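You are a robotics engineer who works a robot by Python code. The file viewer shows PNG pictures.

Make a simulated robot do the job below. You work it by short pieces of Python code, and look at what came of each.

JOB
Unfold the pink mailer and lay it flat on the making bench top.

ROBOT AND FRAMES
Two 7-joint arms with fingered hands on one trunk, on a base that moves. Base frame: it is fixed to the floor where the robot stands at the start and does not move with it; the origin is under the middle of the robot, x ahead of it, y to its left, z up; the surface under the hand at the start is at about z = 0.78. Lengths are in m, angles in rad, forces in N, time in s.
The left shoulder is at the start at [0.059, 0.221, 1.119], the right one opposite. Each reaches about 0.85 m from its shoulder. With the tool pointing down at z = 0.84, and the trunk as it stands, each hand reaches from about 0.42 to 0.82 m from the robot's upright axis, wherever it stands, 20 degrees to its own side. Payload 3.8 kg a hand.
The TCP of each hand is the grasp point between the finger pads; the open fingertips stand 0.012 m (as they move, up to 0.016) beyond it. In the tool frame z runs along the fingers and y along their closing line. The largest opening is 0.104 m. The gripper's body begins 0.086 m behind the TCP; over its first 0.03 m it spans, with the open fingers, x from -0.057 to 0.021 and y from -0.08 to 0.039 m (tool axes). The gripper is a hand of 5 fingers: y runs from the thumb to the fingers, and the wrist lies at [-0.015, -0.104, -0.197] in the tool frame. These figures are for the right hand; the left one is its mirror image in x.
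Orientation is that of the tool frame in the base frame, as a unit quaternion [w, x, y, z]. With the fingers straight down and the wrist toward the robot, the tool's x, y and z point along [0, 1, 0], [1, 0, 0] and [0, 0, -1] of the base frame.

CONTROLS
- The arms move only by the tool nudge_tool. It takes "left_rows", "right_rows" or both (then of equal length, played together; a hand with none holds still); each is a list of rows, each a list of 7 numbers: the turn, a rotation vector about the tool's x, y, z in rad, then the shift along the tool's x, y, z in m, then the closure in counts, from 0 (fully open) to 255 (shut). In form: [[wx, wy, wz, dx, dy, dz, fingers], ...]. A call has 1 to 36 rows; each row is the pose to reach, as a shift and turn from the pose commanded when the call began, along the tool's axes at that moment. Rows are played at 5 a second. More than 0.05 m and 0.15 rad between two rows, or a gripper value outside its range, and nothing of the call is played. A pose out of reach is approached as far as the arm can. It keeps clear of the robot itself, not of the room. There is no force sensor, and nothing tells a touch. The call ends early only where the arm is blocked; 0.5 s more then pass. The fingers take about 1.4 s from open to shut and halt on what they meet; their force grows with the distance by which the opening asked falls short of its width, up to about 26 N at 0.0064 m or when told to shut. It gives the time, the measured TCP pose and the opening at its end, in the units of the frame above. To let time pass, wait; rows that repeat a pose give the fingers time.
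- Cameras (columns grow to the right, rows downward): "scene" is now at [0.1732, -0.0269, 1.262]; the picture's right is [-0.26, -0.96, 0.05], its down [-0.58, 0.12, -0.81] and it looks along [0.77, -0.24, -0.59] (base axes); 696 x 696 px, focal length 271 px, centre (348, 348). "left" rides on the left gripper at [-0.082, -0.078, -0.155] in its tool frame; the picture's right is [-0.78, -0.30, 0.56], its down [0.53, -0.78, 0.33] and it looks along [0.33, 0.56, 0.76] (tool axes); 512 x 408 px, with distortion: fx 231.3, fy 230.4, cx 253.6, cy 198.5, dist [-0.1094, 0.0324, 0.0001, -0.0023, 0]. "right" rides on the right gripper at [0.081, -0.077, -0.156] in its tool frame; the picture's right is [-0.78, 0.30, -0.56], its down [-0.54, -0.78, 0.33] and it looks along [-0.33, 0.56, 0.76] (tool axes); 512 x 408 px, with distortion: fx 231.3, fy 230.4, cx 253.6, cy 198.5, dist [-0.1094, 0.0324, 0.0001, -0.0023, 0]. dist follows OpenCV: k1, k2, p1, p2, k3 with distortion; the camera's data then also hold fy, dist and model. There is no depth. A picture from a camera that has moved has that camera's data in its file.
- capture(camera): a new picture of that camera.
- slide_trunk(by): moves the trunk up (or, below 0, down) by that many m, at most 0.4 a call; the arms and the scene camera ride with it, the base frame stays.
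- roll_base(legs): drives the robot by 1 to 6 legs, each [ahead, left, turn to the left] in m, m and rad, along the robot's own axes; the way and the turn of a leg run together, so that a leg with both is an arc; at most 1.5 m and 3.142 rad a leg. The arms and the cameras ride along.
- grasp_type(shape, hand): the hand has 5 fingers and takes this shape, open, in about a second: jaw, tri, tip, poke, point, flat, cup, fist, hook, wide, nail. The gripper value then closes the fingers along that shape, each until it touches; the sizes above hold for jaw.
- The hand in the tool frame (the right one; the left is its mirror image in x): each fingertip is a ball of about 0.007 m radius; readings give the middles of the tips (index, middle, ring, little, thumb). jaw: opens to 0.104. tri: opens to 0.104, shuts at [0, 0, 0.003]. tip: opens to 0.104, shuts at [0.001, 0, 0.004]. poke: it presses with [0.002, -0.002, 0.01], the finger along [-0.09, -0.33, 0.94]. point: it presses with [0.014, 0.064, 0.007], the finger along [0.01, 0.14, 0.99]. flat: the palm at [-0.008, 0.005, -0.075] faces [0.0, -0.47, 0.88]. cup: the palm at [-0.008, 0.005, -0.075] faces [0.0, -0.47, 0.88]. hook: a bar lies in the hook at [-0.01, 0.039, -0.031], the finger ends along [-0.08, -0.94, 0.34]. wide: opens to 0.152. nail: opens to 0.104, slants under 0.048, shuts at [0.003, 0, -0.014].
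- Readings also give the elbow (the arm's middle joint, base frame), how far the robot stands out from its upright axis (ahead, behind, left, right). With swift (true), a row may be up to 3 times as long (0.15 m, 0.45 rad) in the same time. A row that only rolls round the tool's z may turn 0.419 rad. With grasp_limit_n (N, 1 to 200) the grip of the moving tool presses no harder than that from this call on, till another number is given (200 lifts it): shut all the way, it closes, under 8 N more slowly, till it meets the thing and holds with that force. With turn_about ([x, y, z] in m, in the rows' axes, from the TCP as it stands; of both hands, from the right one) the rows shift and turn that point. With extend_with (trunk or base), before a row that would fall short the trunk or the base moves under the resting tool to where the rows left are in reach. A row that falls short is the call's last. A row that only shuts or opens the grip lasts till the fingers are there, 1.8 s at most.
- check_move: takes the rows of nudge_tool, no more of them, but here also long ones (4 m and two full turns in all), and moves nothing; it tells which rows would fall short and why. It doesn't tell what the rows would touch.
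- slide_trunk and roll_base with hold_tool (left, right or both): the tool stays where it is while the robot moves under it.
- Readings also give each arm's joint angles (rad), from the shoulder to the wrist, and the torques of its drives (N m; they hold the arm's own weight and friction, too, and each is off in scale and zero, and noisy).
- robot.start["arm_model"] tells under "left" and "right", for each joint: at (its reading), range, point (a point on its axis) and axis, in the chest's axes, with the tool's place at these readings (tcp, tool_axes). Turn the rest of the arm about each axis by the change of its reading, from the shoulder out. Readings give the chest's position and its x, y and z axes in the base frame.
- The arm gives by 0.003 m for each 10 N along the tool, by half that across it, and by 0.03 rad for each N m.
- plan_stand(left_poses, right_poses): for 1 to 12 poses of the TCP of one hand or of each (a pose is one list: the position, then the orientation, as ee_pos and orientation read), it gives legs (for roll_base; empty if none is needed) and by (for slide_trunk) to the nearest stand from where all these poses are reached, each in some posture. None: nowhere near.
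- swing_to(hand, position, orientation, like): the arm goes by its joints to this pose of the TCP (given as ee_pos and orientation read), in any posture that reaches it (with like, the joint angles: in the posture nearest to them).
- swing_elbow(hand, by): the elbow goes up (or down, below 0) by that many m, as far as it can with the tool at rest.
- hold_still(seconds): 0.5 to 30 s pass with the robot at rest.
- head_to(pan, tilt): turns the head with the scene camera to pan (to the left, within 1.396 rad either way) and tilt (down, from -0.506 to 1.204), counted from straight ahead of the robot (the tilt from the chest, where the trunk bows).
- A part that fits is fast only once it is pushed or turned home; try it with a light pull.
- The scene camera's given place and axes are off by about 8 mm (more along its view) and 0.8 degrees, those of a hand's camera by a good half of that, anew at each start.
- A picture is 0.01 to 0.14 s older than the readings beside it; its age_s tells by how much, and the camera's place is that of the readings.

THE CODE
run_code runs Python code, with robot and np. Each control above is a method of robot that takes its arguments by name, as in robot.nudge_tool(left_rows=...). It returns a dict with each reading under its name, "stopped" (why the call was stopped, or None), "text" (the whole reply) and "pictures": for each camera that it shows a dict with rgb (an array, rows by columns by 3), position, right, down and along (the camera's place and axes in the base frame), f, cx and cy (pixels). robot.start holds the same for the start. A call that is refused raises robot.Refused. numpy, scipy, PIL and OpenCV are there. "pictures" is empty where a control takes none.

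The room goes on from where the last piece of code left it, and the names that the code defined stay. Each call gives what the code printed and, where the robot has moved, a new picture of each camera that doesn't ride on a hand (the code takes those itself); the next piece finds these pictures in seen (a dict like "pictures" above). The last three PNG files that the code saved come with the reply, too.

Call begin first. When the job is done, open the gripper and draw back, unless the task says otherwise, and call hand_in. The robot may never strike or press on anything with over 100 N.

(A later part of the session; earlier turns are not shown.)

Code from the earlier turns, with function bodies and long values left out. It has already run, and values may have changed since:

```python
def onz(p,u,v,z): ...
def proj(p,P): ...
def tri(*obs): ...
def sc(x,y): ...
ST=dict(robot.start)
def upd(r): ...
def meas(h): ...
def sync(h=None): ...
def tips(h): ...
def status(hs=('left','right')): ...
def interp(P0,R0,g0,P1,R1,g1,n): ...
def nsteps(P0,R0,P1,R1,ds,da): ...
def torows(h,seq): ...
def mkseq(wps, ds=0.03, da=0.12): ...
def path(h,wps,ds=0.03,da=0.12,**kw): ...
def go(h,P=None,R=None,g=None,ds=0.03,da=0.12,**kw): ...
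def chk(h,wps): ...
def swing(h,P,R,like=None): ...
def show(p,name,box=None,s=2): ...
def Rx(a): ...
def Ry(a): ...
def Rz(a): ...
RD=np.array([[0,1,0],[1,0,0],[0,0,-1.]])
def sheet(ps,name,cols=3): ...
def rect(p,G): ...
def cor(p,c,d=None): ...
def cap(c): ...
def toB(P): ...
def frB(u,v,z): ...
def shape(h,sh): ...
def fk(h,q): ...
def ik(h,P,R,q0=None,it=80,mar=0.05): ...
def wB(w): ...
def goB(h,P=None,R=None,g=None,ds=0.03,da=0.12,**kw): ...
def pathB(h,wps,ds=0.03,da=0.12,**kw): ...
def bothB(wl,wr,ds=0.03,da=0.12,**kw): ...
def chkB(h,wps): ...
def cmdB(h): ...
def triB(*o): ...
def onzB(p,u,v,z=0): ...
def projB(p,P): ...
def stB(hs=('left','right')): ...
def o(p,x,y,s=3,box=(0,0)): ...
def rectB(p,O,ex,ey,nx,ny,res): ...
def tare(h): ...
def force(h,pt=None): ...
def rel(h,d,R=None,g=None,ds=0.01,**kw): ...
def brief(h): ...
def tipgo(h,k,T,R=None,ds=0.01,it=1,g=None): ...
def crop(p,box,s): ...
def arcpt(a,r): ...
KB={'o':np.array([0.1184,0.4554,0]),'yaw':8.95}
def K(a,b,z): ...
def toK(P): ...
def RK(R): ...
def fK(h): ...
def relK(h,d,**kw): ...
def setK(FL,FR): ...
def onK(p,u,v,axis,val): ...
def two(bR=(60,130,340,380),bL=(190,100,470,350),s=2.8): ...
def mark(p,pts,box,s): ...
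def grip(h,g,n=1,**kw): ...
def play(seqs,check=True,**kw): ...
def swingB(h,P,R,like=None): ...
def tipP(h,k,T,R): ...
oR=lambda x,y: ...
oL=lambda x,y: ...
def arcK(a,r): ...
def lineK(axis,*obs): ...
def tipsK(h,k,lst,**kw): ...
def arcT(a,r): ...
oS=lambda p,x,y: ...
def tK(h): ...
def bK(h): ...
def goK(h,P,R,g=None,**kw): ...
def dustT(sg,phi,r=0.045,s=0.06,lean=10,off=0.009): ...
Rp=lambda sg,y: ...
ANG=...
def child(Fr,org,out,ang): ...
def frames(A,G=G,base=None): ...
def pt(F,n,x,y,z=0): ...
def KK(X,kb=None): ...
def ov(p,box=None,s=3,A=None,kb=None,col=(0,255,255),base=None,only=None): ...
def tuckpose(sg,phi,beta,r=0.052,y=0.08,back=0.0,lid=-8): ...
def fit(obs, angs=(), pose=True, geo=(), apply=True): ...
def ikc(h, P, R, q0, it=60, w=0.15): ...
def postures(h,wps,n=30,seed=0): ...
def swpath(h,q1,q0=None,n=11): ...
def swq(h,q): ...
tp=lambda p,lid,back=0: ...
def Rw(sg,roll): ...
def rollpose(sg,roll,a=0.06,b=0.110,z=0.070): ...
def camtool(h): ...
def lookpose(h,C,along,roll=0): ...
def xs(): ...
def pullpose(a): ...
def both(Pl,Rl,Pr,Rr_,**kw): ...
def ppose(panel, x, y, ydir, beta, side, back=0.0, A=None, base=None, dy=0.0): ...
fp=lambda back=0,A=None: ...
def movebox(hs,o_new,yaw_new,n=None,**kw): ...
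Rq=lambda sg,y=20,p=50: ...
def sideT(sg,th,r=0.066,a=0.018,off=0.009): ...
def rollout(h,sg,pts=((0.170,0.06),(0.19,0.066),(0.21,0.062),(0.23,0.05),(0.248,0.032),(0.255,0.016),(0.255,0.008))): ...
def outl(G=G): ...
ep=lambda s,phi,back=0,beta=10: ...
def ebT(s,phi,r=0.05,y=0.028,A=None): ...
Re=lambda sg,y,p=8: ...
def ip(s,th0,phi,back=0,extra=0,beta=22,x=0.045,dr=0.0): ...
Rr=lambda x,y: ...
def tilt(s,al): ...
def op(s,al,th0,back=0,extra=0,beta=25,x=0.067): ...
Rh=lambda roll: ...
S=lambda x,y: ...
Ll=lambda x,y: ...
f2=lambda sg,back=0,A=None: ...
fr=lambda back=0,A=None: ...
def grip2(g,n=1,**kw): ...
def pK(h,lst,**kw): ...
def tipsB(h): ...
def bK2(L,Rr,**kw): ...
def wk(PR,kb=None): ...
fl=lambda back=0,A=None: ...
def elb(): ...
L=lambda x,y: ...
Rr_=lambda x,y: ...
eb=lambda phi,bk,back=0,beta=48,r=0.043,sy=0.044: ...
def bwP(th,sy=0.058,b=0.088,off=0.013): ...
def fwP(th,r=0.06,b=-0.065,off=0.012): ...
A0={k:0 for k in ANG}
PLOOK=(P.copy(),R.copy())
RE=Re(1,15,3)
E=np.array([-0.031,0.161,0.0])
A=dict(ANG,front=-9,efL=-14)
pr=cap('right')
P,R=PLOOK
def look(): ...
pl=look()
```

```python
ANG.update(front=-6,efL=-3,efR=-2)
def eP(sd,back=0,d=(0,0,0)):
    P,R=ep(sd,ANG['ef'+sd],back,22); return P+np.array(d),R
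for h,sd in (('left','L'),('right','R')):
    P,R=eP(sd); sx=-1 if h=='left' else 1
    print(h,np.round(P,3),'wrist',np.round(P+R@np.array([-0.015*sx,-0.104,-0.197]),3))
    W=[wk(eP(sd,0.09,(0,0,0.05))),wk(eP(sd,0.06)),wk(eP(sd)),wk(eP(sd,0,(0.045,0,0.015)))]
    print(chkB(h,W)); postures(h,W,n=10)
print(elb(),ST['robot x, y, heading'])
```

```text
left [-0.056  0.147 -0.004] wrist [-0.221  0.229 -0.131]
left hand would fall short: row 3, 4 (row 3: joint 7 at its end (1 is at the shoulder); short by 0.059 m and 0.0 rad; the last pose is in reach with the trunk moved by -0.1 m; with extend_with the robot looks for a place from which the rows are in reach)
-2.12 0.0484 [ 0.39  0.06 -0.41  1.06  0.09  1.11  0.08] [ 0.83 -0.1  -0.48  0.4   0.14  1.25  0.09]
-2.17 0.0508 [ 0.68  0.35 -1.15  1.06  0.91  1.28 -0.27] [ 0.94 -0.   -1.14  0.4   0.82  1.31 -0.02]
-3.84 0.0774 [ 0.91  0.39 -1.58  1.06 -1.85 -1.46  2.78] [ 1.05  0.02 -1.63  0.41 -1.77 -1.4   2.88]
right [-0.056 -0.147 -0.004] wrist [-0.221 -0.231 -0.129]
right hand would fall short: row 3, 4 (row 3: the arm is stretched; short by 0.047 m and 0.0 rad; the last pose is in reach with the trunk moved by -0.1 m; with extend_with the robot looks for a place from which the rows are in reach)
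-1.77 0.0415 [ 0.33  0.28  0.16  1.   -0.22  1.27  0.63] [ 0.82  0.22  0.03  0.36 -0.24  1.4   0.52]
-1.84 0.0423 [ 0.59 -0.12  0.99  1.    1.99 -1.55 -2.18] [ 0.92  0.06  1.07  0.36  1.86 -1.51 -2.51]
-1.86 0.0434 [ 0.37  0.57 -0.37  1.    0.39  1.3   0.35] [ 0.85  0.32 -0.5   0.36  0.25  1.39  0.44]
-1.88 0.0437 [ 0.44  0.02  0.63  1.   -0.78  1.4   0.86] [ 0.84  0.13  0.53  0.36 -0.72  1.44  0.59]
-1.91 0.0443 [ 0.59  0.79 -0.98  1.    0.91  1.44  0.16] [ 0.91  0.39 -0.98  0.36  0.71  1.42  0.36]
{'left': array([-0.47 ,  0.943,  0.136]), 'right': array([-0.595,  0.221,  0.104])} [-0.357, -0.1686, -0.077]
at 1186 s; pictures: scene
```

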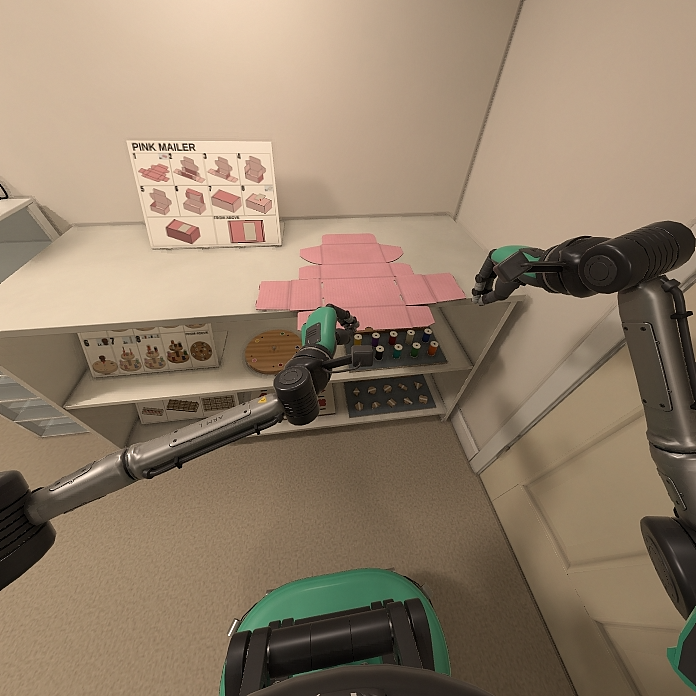

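```python
def eP(sd,back=0,d=(0,0,0)):
    P,_=ep(sd,ANG['ef'+sd],0,22)
    _,R=ppose('ef'+sd,0.036,0,1,22,(1 if sd=='L' else -1),0,dict(ANG,front=3,**{'ef'+sd:0}))
    return P-back*R[:,2]+np.array(d),R
goK('left',*eP('L',0.12,(0,0,0.06)),g=170)
goK('left',*eP('L',0.085))
upd(robot.swing_elbow(hand='right',by=-0.05))
goK('right',*eP('R',0.12,(0,0,0.08)),g=170); print(elb(),ST['stands out'])
goK('right',*eP('R',0.085)); print(elb(),ST['stands out'])
upd(robot.roll_base(legs=[[0.11,0,0]],hold_tool='both')); sync()
print(ST['stopped'],elb(),ST['stands out'])
both(*eP('L',0.04),*eP('R',0.04))
pl=cap('left'); pr=cap('right')
sheet([ov(pl,s=2),ov(pr,s=2)],'b39.png',2)
```

```text
{'left': array([-0.498,  0.938,  0.107]), 'right': array([-0.651,  0.373,  0.034])} [0.614, 0.348, 0.386, 0.474]
{'left': array([-0.499,  0.938,  0.109]), 'right': array([-0.595,  0.367,  0.044])} [0.614, 0.348, 0.387, 0.461]
None {'left': array([-0.432,  0.985,  0.105]), 'right': array([-0.583,  0.391,  0.031])} [0.505, 0.376, 0.434, 0.461]
at 1197 s; pictures: scene
```

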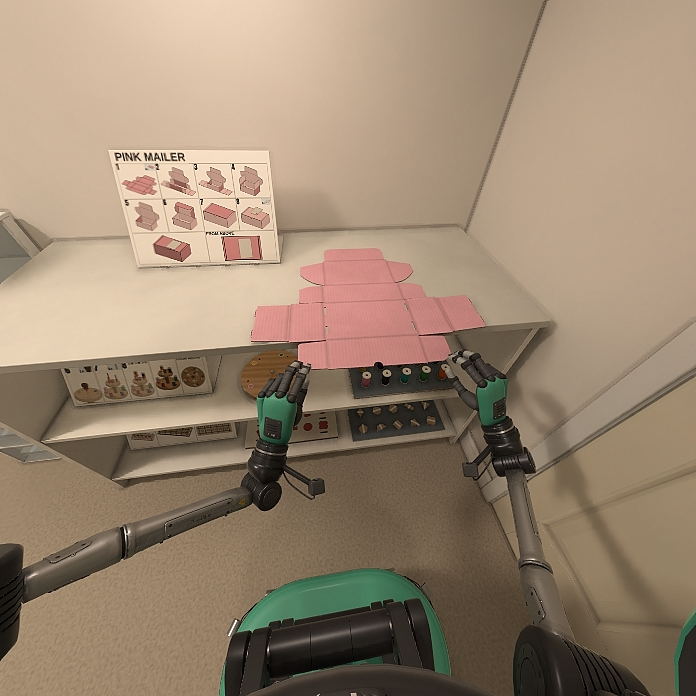

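View /workdir/runs/start0/b39.png

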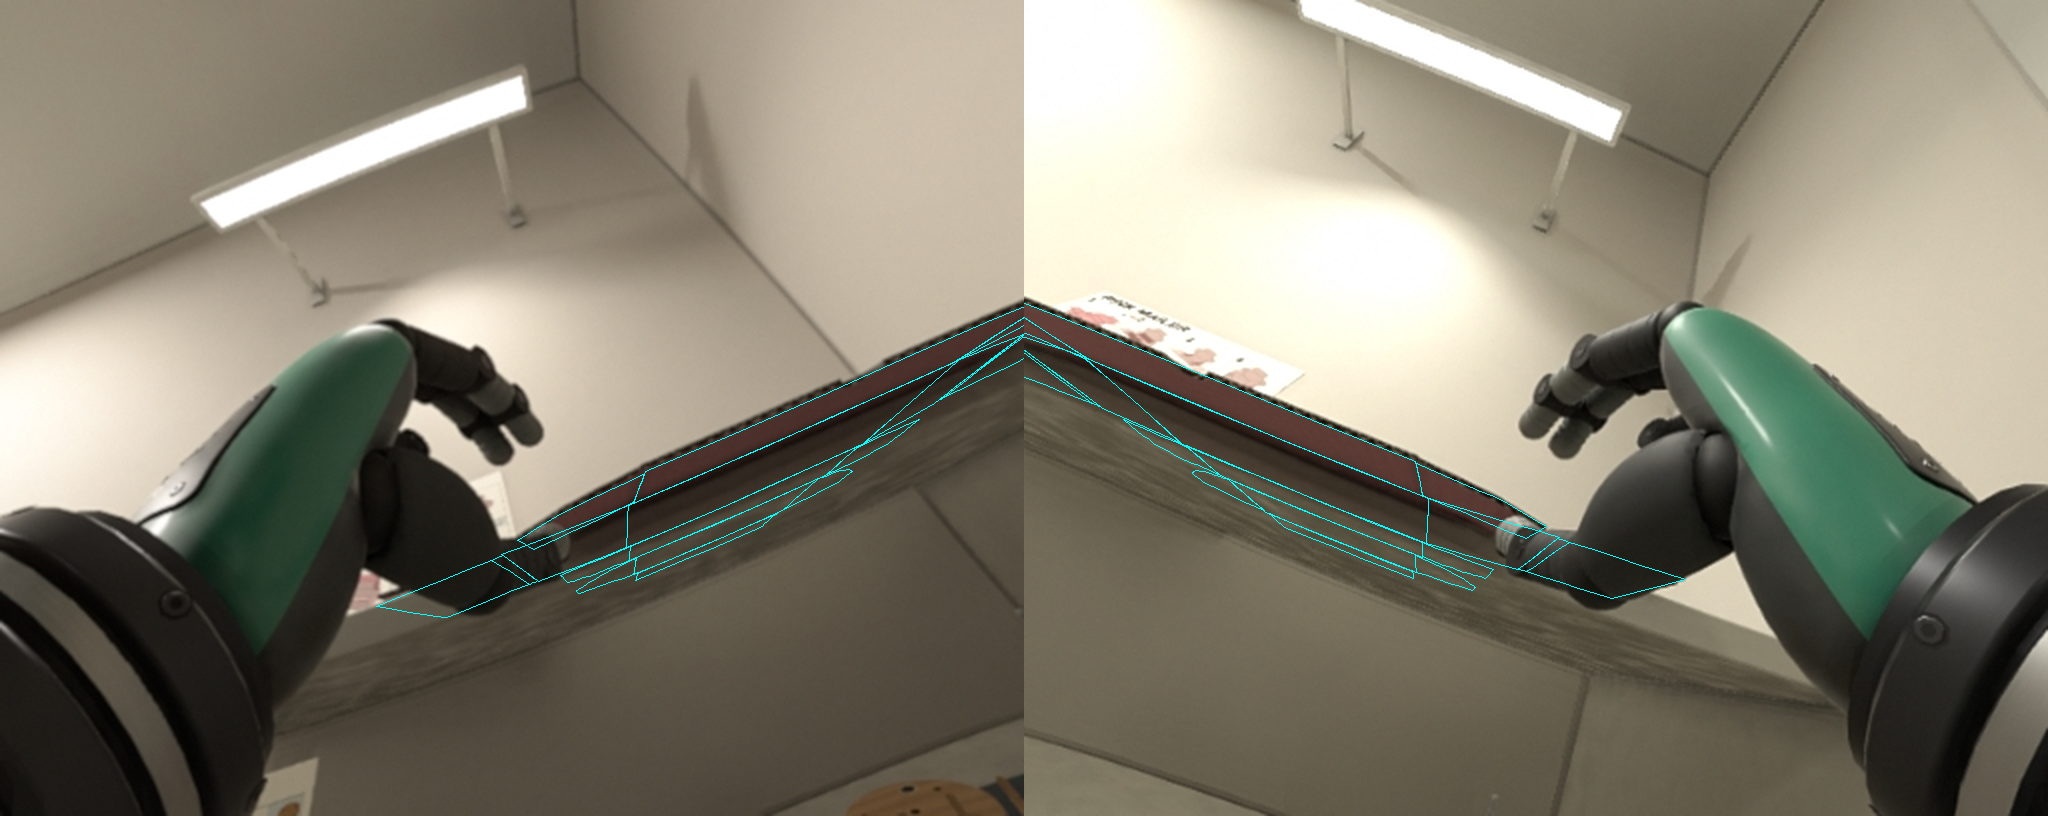

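```python
both(*eP('L',0,(0,0,0.001)),*eP('R',0,(0,0,0.001)),ds=0.012)
grip2(255,2,grasp_limit_n=12)
both(*eP('L',0,(0,0,0.014)),*eP('R',0,(0,0,0.014)),ds=0.005)
movebox(['left','right'],(0.032,0.468),0,ds=0.006)
print(tipsB('left')[[0,1,4]],tipsB('right')[[0,1,4]],elb())
s=cap('scene'); pl=cap('left')
A=dict(ANG,front=2,efL=4,efR=4)
sheet([ov(pl,s=2,A=A),ov(s,(220,200,560,440),3,A=A)],'b40.png',2)
```

```text
[[-0.0246  0.6059  0.0146]
 [-0.0177  0.6218  0.0134]
 [-0.022   0.6137  0.0019]] [[-0.0241  0.3303  0.0133]
 [-0.0175  0.3145  0.0128]
 [-0.0229  0.3215 -0.0006]] {'left': array([-0.38 ,  0.912,  0.103]), 'right': array([-0.479,  0.362,  0.048])}
at 1204 s; pictures: scene
```

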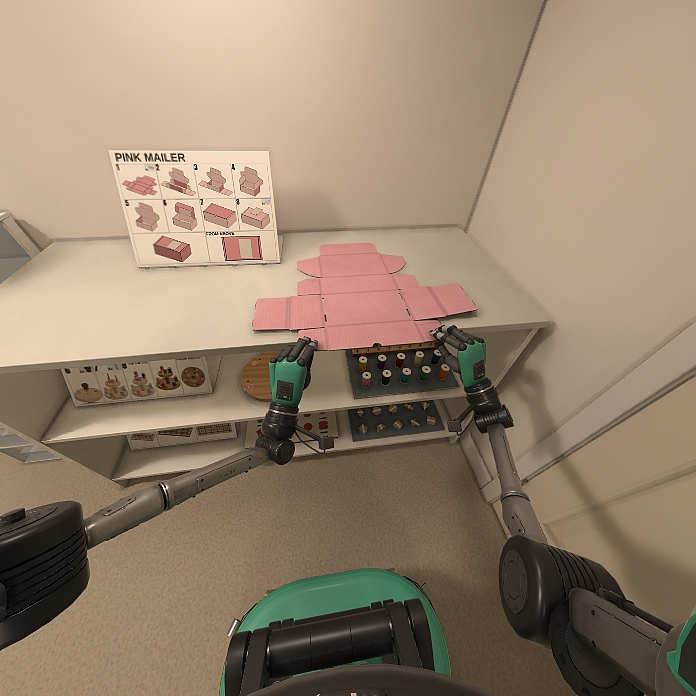

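View /workdir/runs/start0/b40.png

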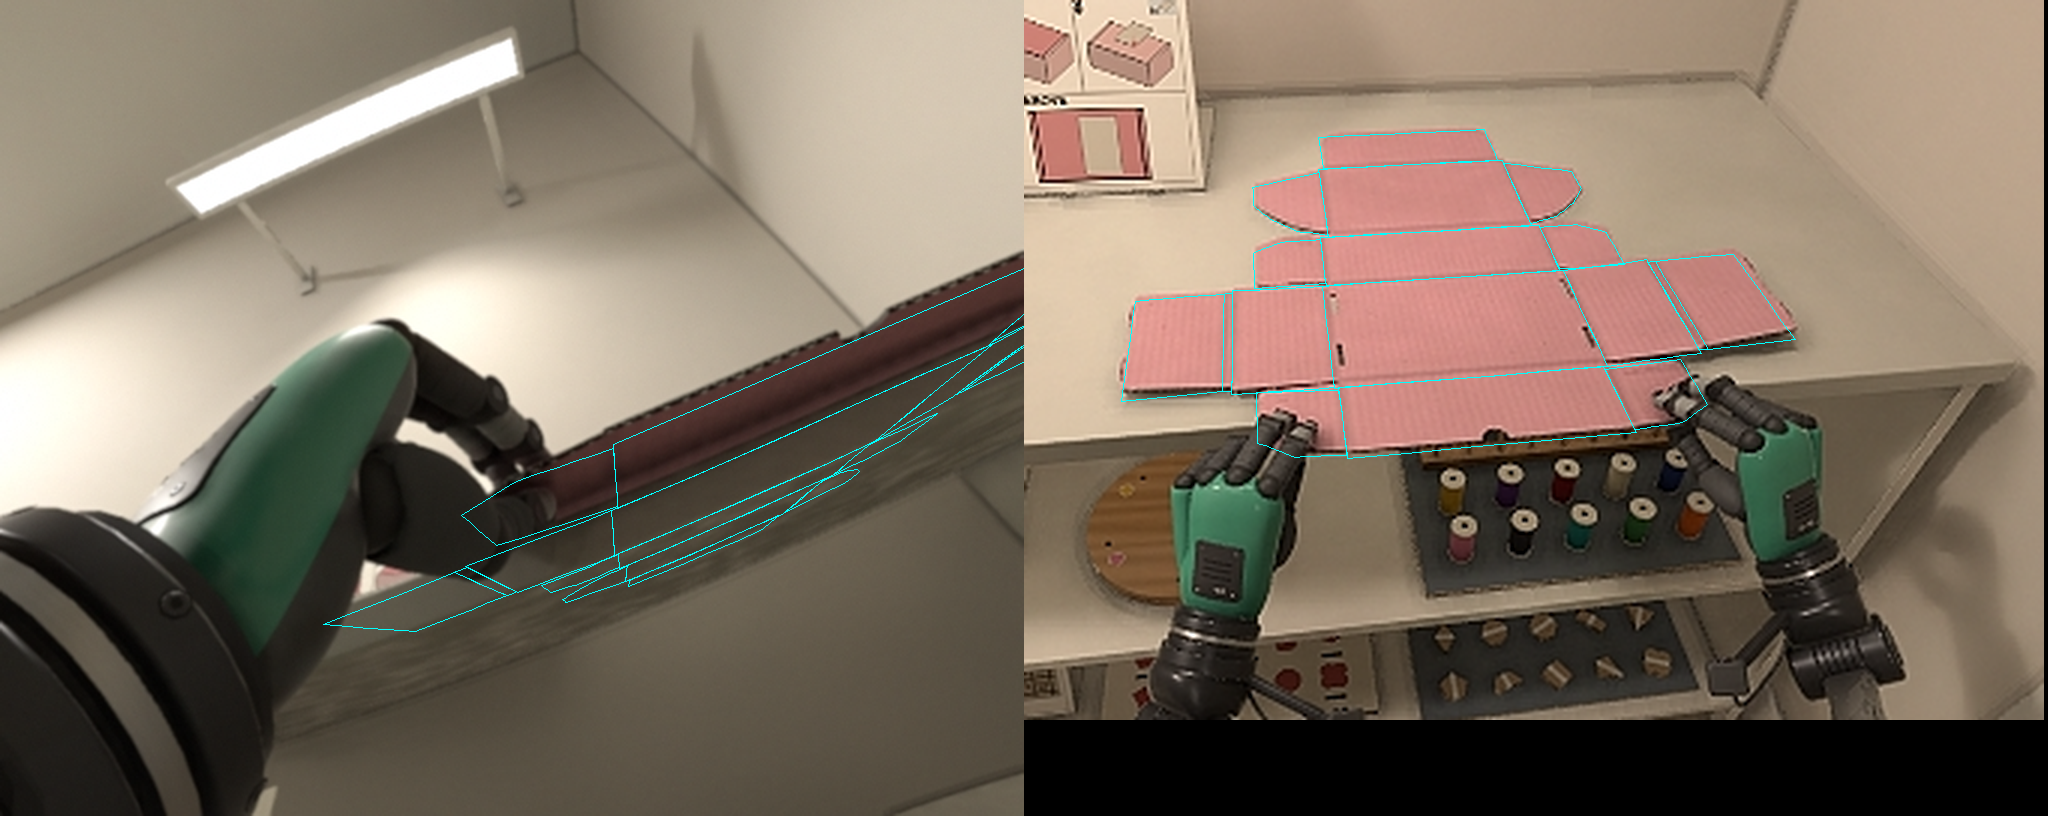

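```python
bothB([(cmdB('left')[0]+[0,0,-0.005],cmdB('left')[1])],[(cmdB('right')[0]+[0,0,-0.005],cmdB('right')[1])],ds=0.004)
grip2(190,2)
def bk_(h,d,up=0):
    P,R=cmdB(h); return (P-d*R[:,2]+[0,0,up],R)
bothB([bk_('left',0.06)],[bk_('right',0.06)],ds=0.015)
ANG.update(front=0,efL=0,efR=0)
RPl=Re(1,22,0); RPr=Re(-1,22,0)
print(chkB('left',[bk_('left',0.0,0.12),wk(((-0.15,0.12,0.10),RPl)),wk(((-0.165,0.10,0.0),RPl)),wk(((-0.06,0.10,0.0),RPl))]))
print(chkB('right',[bk_('right',0.0,0.12),wk(((-0.15,-0.12,0.10),RPr)),wk(((-0.165,-0.10,0.0),RPr)),wk(((-0.06,-0.10,0.0),RPr))]))
pathB('left',[bk_('left',0.0,0.12),wk(((-0.15,0.12,0.10),RPl))])
pathB('right',[bk_('right',0.0,0.12),wk(((-0.15,-0.12,0.10),RPr))])
print(elb(),ST['stands out'],ST['left_joint angles'],ST['right_joint angles'])
shape('left','point'); shape('right','point')
pl=cap('left'); pr=cap('right')
sheet([ov(pl,s=2),ov(pr,s=2)],'b41.png',2)
```

```text
every row is in reach
every row is in reach
{'left': array([-0.306,  0.946,  0.226]), 'right': array([-0.484,  0.141,  0.199])} [0.567, 0.376, 0.394, 0.553] [1.33, 0.473, -1.222, 1.937, 0.728, -1.449, 0.937] [0.546, 1.07, -0.255, 2.075, 1.084, -1.285, 0.204]
point 0.0 [[-0.0133, 0.0667, -0.0018], [0.0104, -0.0081, -0.052], [0.0248, -0.0099, -0.0579], [0.036, -0.0114, -0.0607], [-0.0175, 0.0333, -0.0267]]
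point 0.0001 [[0.0142, 0.0643, -0.001], [-0.0099, -0.0082, -0.0523], [-0.0252, -0.0098, -0.0609], [-0.0368, -0.01, -0.0589], [0.0177, 0.0328, -0.0286]]
at 1219 s; pictures: scene
```

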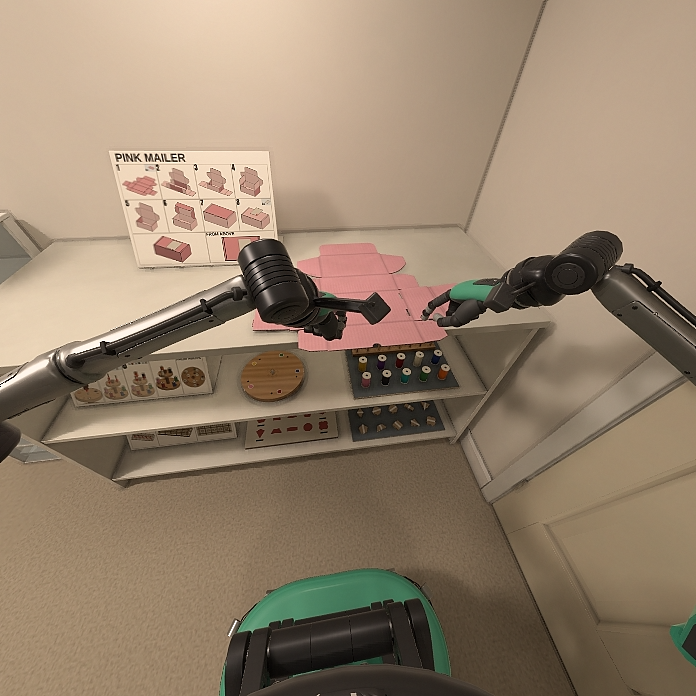

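View /workdir/runs/start0/b41.png

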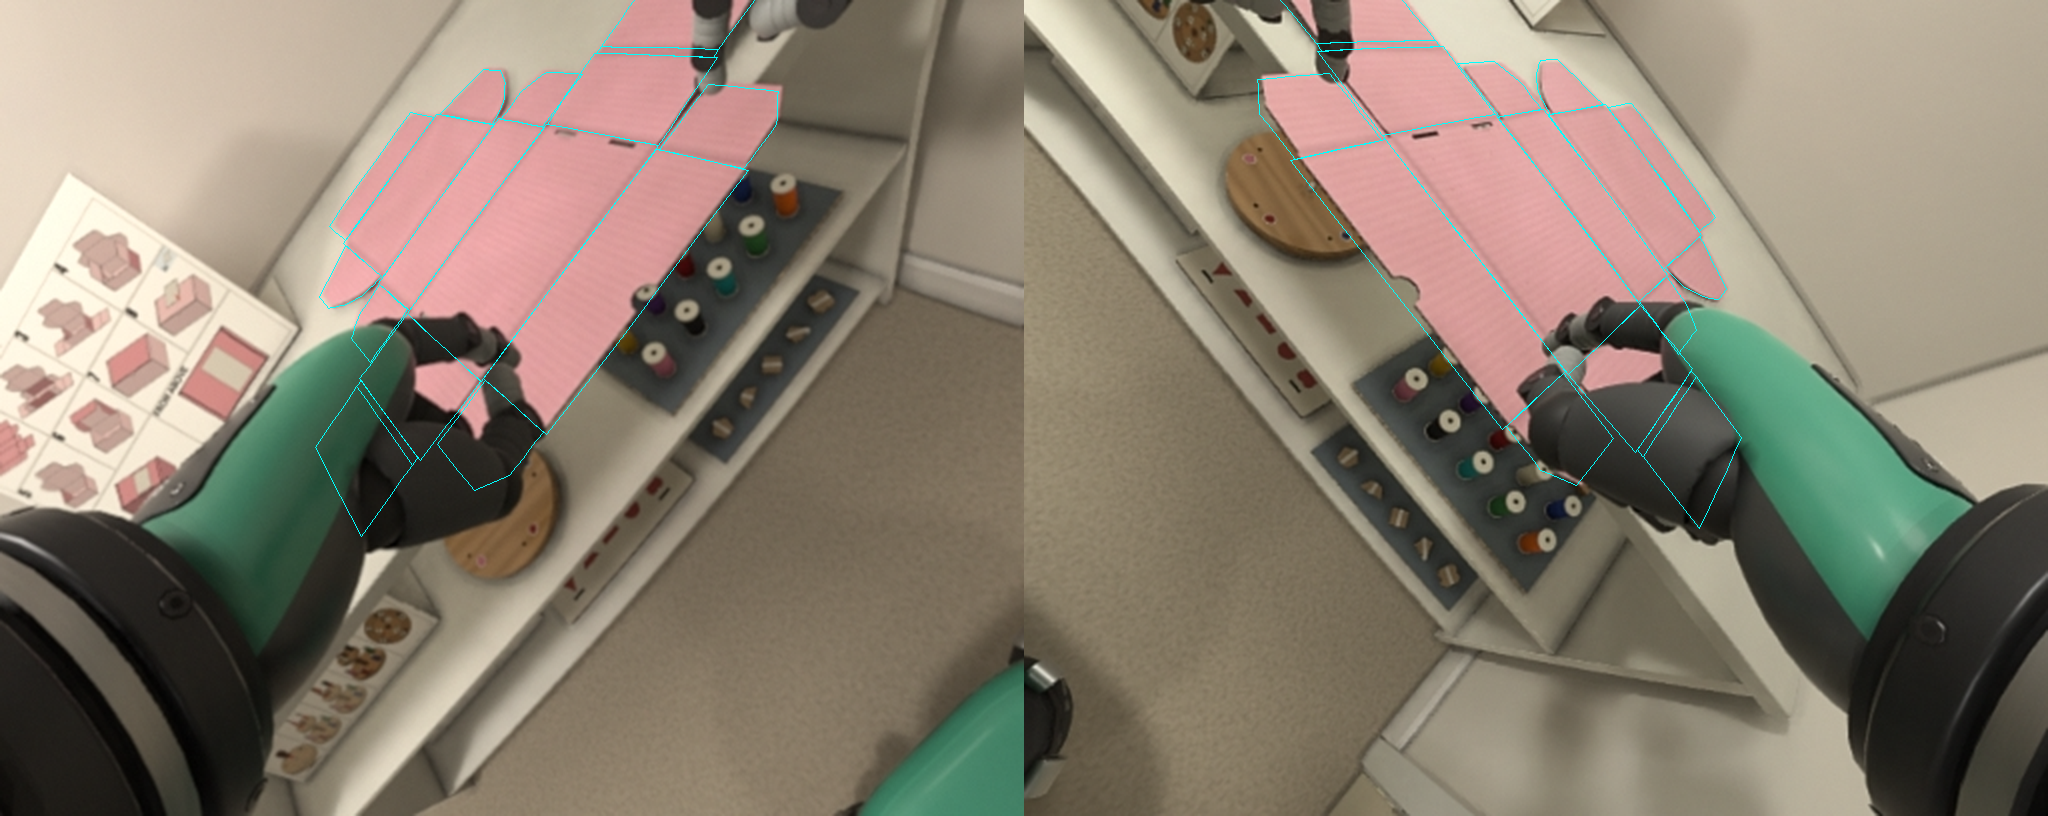

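```python
KB['o']=np.array([0.035,0.468,0])
upd(robot.swing_elbow(hand='right',by=-0.09))
def tipPose(sg,u,z,b=0.078):
    R=RPl if sg>0 else RPr
    T=np.array([u,0.468+sg*b,z]); return (T-R@np.array([-sg*0.014,0.0645,-0.001]),R)
def push(u,z,**kw): return bothB([tipPose(1,u,z)],[tipPose(-1,u,z)],**kw)
push(-0.07,0.06); push(-0.07,-0.002,ds=0.015)
print(elb(),ST['stands out'])
push(-0.014,-0.002,ds=0.005)
KB['o']=np.array([-0.014+0.007+0.078,0.468,0])
print(tipsB('left')[0],tipsB('right')[0],elb())
pl=cap('left'); pr=cap('right')
sheet([ov(pl,s=2),ov(pr,s=2)],'b42.png',2)
```

```text
{'left': array([-0.323,  0.948,  0.182]), 'right': array([-0.52 ,  0.232,  0.084])} [0.562, 0.376, 0.393, 0.455]
[-0.0154  0.5467 -0.0032] [-0.0144  0.3893 -0.0034] {'left': array([-0.315,  0.928,  0.19 ]), 'right': array([-0.467,  0.247,  0.094])}
at 1225 s; pictures: scene
```

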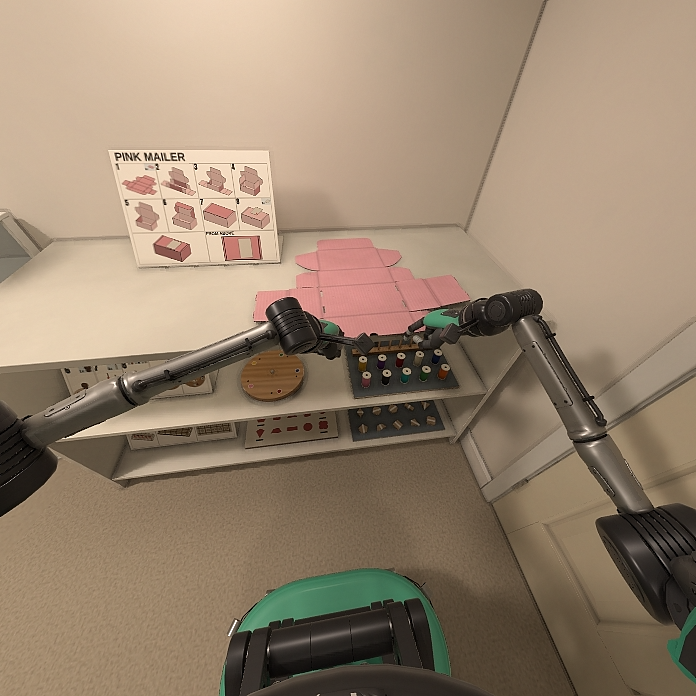

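View /workdir/runs/start0/b42.png

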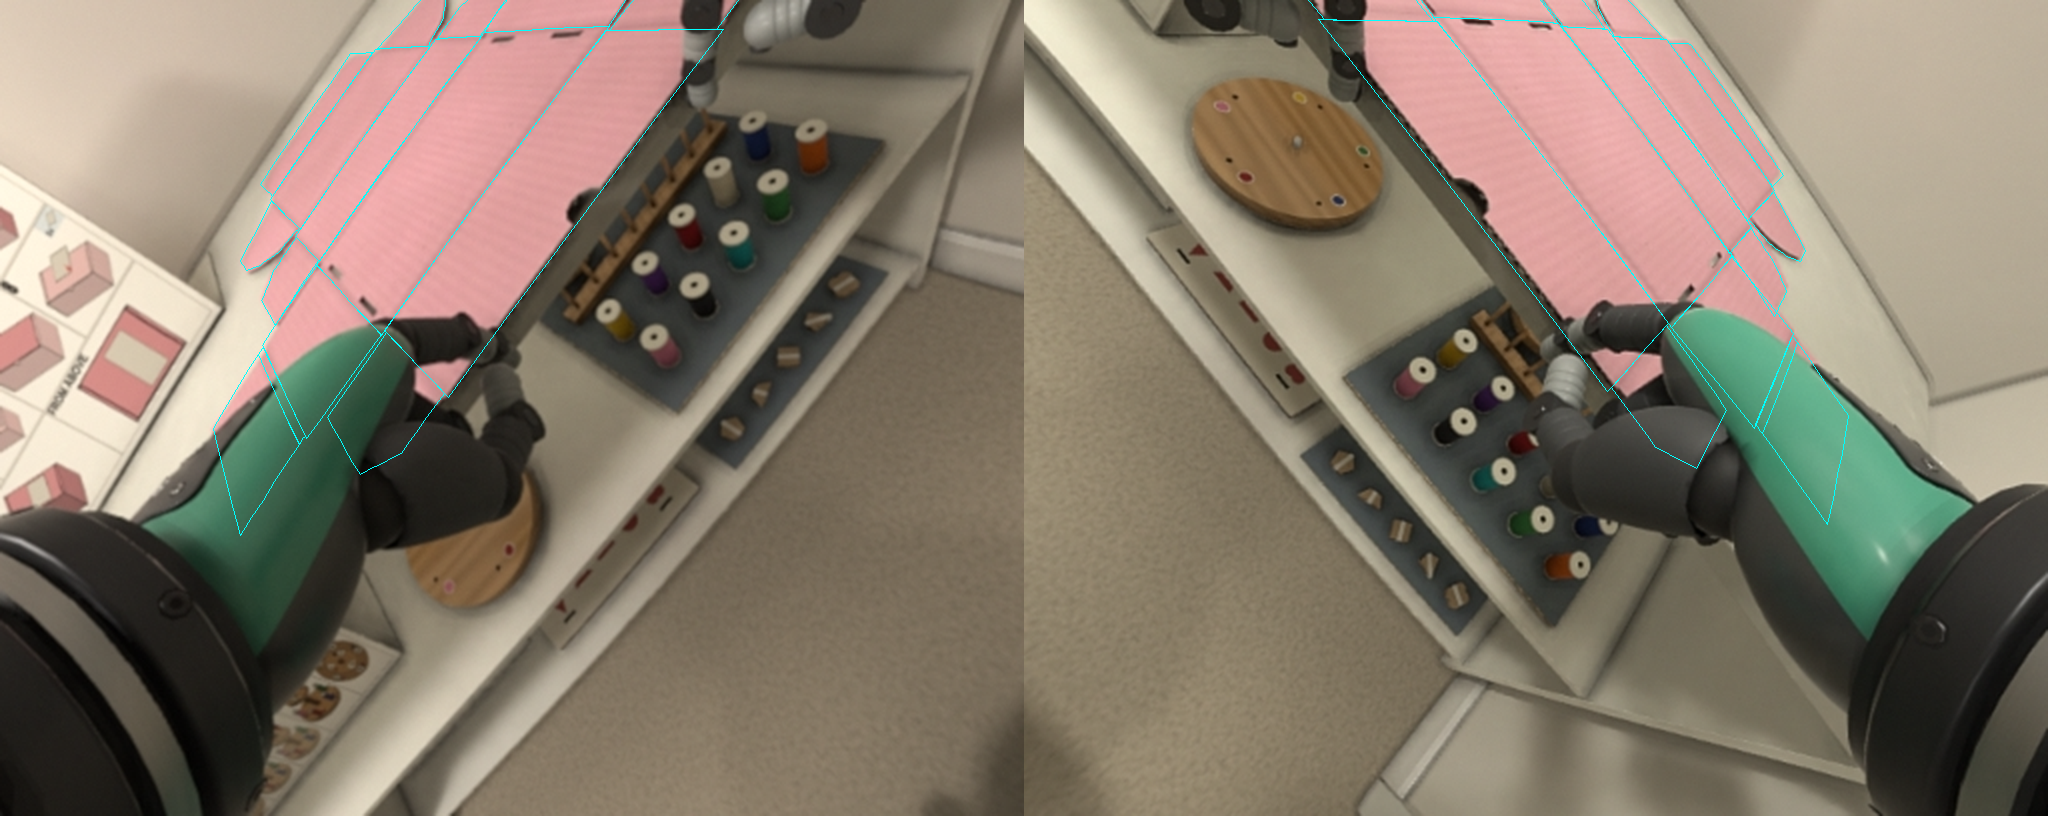

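```python
push(-0.02,-0.002); push(-0.02,0.0075); tare('left'); tare('right')
push(0.003,0.0075,ds=0.003)
print(fK('left'),fK('right'),tipsB('left')[0],tipsB('right')[0])
KB['o']=np.array([0.003+0.006+0.078,0.468,0])
pl=cap('left'); pr=cap('right')
sheet([ov(pl,s=2),ov(pr,s=2)],'b43.png',2)
```

```text
[-0.4 -0.1  0.4] [-0.5 -0.1  0.8] [0.0011 0.5467 0.0062] [0.0026 0.3893 0.0061]
at 1229 s; pictures: scene
```

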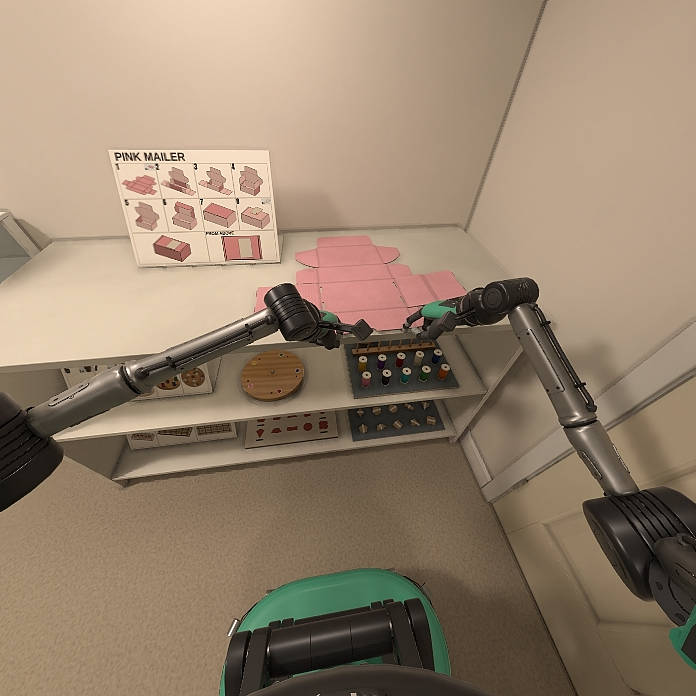

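View /workdir/runs/start0/b43.png

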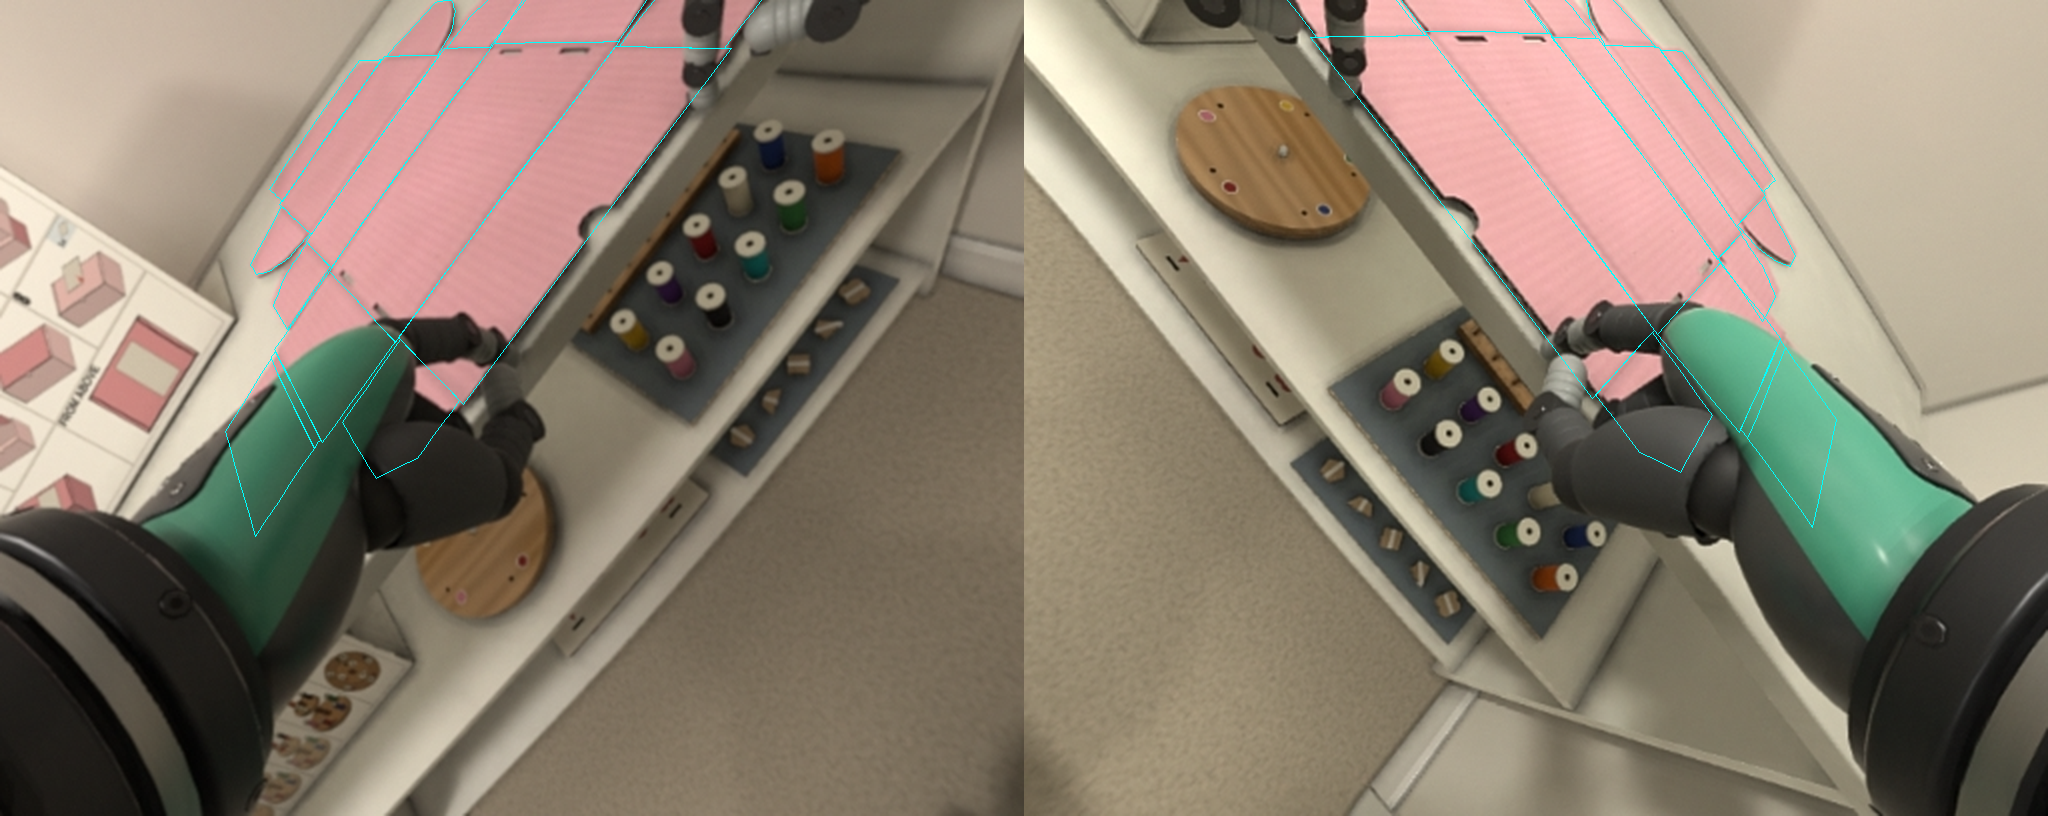

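```python
push(0.023,0.0075,ds=0.003)
print(fK('left'),fK('right'))
KB['o']=np.array([0.023+0.006+0.078,0.468,0])
push(0.015,0.010,ds=0.005); push(0.0,0.09)
pl=cap('left'); pr=cap('right')
sheet([ov(pl,s=2),ov(pr,s=2)],'b44.png',2)
```

```text
[-0.5 -0.1  1.3] [1.5 1.4 0.2]
at 1232 s; pictures: scene
```

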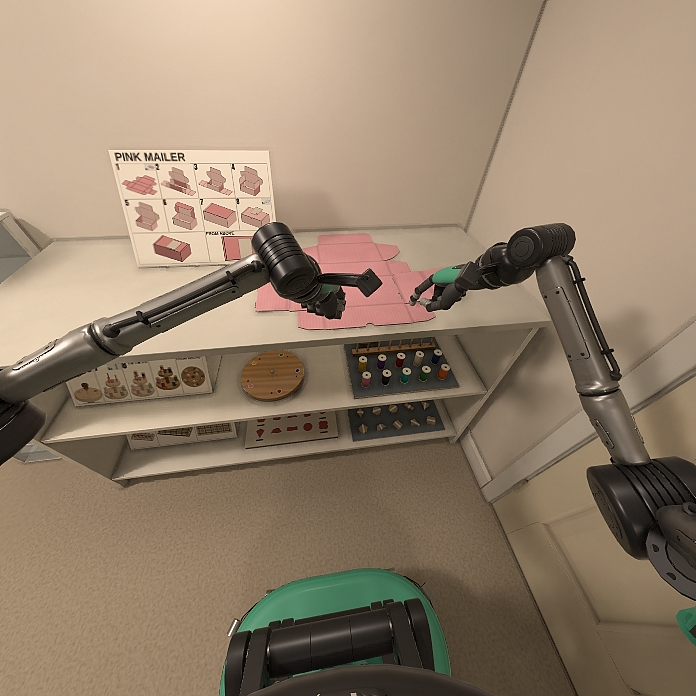

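View /workdir/runs/start0/b44.png

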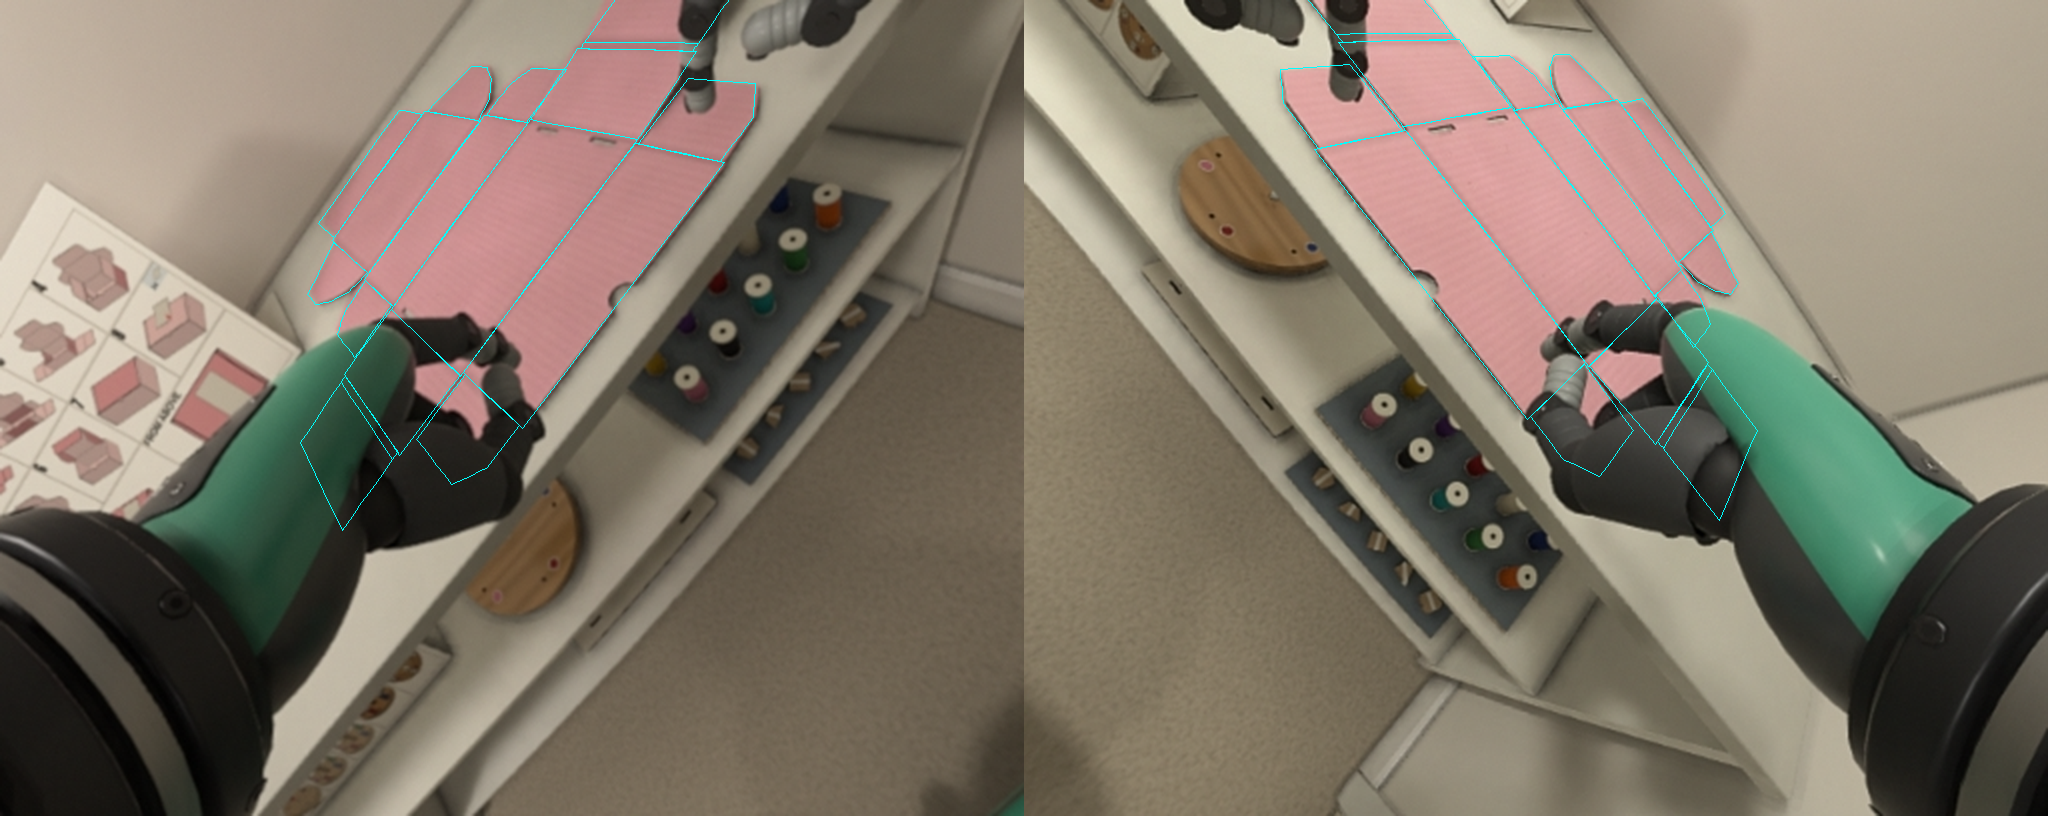

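```python
shape('left','tri'); shape('right','tri'); grip2(255,2,grasp_limit_n=12)
RSl=Re(1,10,12); RSr=Re(-1,-5,12)
print(chkB('left',[wk(((0.07,0.255,0.07),RSl)),wk(((0.07,0.255,0.008),RSl))]),chkB('right',[wk(((0.07,-0.255,0.07),RSr)),wk(((0.07,-0.255,0.008),RSr))]))
both((0.07,0.255,0.06),RSl,(0.07,-0.255,0.06),RSr); print(elb(),ST['stands out'])
both((0.07,0.255,0.03),RSl,(0.07,-0.255,0.03),RSr); tare('left'); tare('right')
both((0.07,0.255,0.009),RSl,(0.07,-0.255,0.009),RSr,ds=0.006); print(fK('left'),fK('right'))
upd(robot.hold_still(seconds=30))
both((0.07,0.255,0.03),RSl,(0.07,-0.255,0.03),RSr,ds=0.003)
both((0.0,0.2,0.12),RSl,(0.0,-0.2,0.12),RSr)
print(elb())
```

```text
tri 0.0954 [[-0.009, 0.06, 0.0027], [0.009, 0.0515, 0.0049], [0.0251, -0.0091, -0.0587], [0.0364, -0.0093, -0.0637], [-0.0012, -0.0558, 0.0025]]
tri 0.0928 [[0.0088, 0.0588, 0.0029], [-0.0087, 0.0515, 0.0027], [-0.0244, -0.0084, -0.0574], [-0.0368, -0.0093, -0.0629], [0.0016, -0.0563, 0.0024]]
every row is in reach right hand would fall short: row 2 (row 2: the arm is stretched; short by 0.062 m and 0.0 rad; the last pose is in reach with the trunk moved by -0.15 m; with extend_with the robot looks for a place from which the rows are in reach)
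Traceback (most recent call last):
  File "code213", line 4, in <module>
    both((0.07,0.255,0.06),RSl,(0.07,-0.255,0.06),RSr); print(elb(),ST['stands out'])
    ~~~~^^^^^^^^^^^^^^^^^^^^^^^^^^^^^^^^^^^^^^^^^^^^^^
  File "code124", line 2, in both
    def both(Pl,Rl,Pr,Rr_,**kw): return bothB([(K(*Pl),RK(Rl))],[(K(*Pr),RK(Rr_))],**kw)
                                        ~~~~~^^^^^^^^^^^^^^^^^^^^^^^^^^^^^^^^^^^^^^^^^^^
  File "code11", line 7, in bothB
    def bothB(wl,wr,ds=0.03,da=0.12,**kw): return play(mkseq({'left':[wB(w) for w in wl],'right':[wB(w) for w in wr]},ds,da),**kw)
                                                  ~~~~^^^^^^^^^^^^^^^^^^^^^^^^^^^^^^^^^^^^^^^^^^^^^^^^^^^^^^^^^^^^^^^^^^^^^^^^^^^^
  File "code48", line 8, in play
    if 'fall short' in t: raise RuntimeError(t)
                          ^^^^^^^^^^^^^^^^^^^^^
RuntimeError: right hand would fall short: row 10 (row 10: the arm is stretched; short by 0.007 m and 0.017 rad; the last pose is in reach with the trunk moved by -0.15 m; with extend_with the robot looks for a place from which the rows are in reach)
left fingertips at the last pose, as now bent (base frame): [[0.562, -0.139, 0.839], [0.567, -0.121, 0.839], [0.548, -0.1, 0.896], [0.549, -0.088, 0.901], [0.556, -0.128, 0.838]]
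right fingertips at the last pose, as now bent (base frame): [[0.531, -0.63, 0.839], [0.529, -0.646, 0.84], [0.505, -0.659, 0.896], [0.501, -0.669, 0.903], [0.523, -0.636, 0.839]]
at 1238 s; pictures: scene
```

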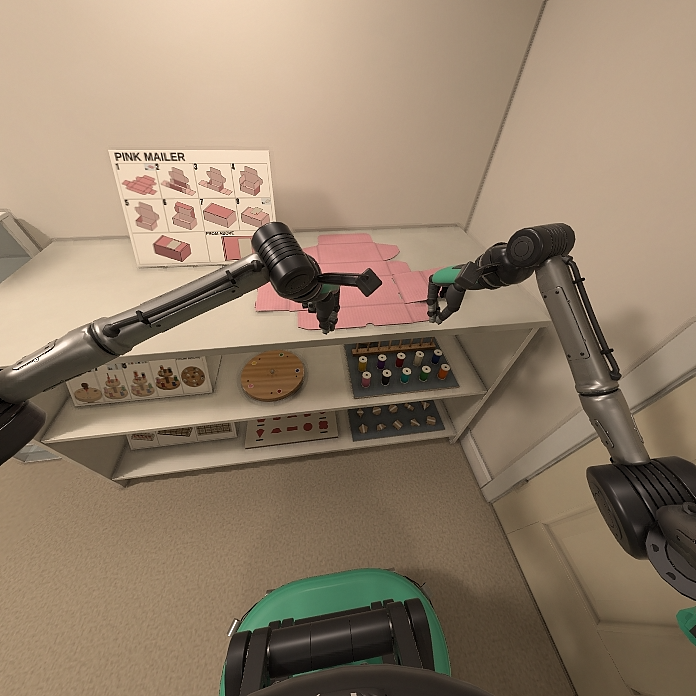

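```python
upd(robot.roll_base(legs=[[0.13,0,0]])); sync(); print(ST['stopped'],elb())
print(chkB('left',[wk(((0.07,0.255,0.07),RSl)),wk(((0.07,0.255,0.008),RSl))]),chkB('right',[wk(((0.07,-0.255,0.07),RSr)),wk(((0.07,-0.255,0.008),RSr))]))
both((0.07,0.255,0.06),RSl,(0.07,-0.255,0.06),RSr); print(elb(),ST['stands out'])
both((0.07,0.255,0.03),RSl,(0.07,-0.255,0.03),RSr); tare('left'); tare('right')
both((0.07,0.255,0.009),RSl,(0.07,-0.255,0.009),RSr,ds=0.006); print(fK('left'),fK('right'))
upd(robot.hold_still(seconds=30))
both((0.07,0.255,0.03),RSl,(0.07,-0.255,0.03),RSr,ds=0.003)
both((0.03,0.22,0.12),RSl,(0.03,-0.22,0.12),RSr)
print(elb())
```

```text
None {'left': array([-0.162,  0.926,  0.234]), 'right': array([-0.293,  0.247,  0.117])}
every row is in reach every row is in reach
{'left': array([-0.2 ,  0.99,  0.22]), 'right': array([-0.276,  0.248,  0.127])} [0.707, 0.367, 0.451, 0.466]
[ 2.2 -1.6 -6.5] [ 4.  -0.3 -8.6]
{'left': array([-0.195,  0.993,  0.237]), 'right': array([-0.292,  0.239,  0.123])}
at 1277 s; pictures: scene
```

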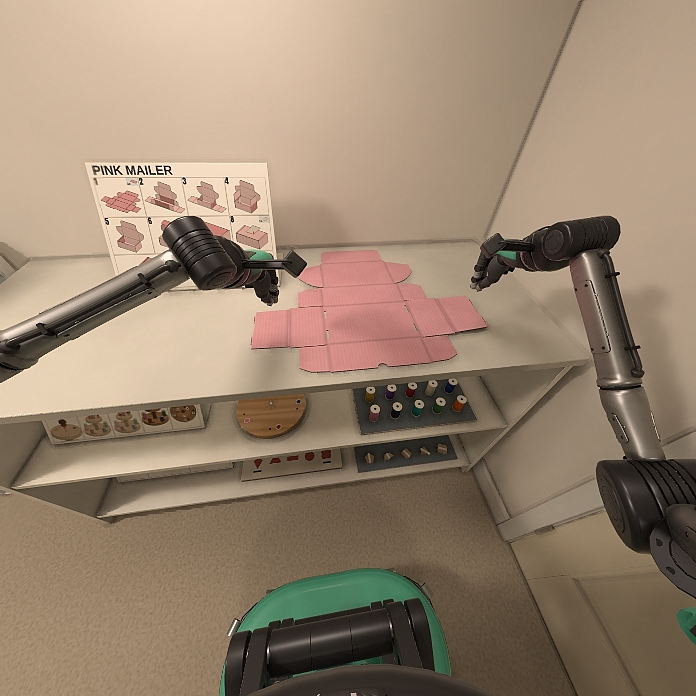

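```python
upd(robot.roll_base(legs=[[-0.22,0,0]])); sync(); print(ST['stopped'],elb())
P,R=lookpose('left',(-0.335,0.02,0.028),(1,-0.03,-0.40),0); PLOOK=(P,R)
print(np.round(K(*P),3),chkB('left',[wk((P+[-0.04,0,0.15],R)),wk((P,R))]))
pl=look()
sheet([crop(pl,(70,85,440,150),5),ov(pl,(70,85,440,150),5,A=A0)],'b45.png',1)
```

```text
None {'left': array([-0.416,  0.992,  0.236]), 'right': array([-0.513,  0.24 ,  0.123])}
[-0.067  0.483 -0.076] every row is in reach
at 1285 s; pictures: scene, b45.png
```

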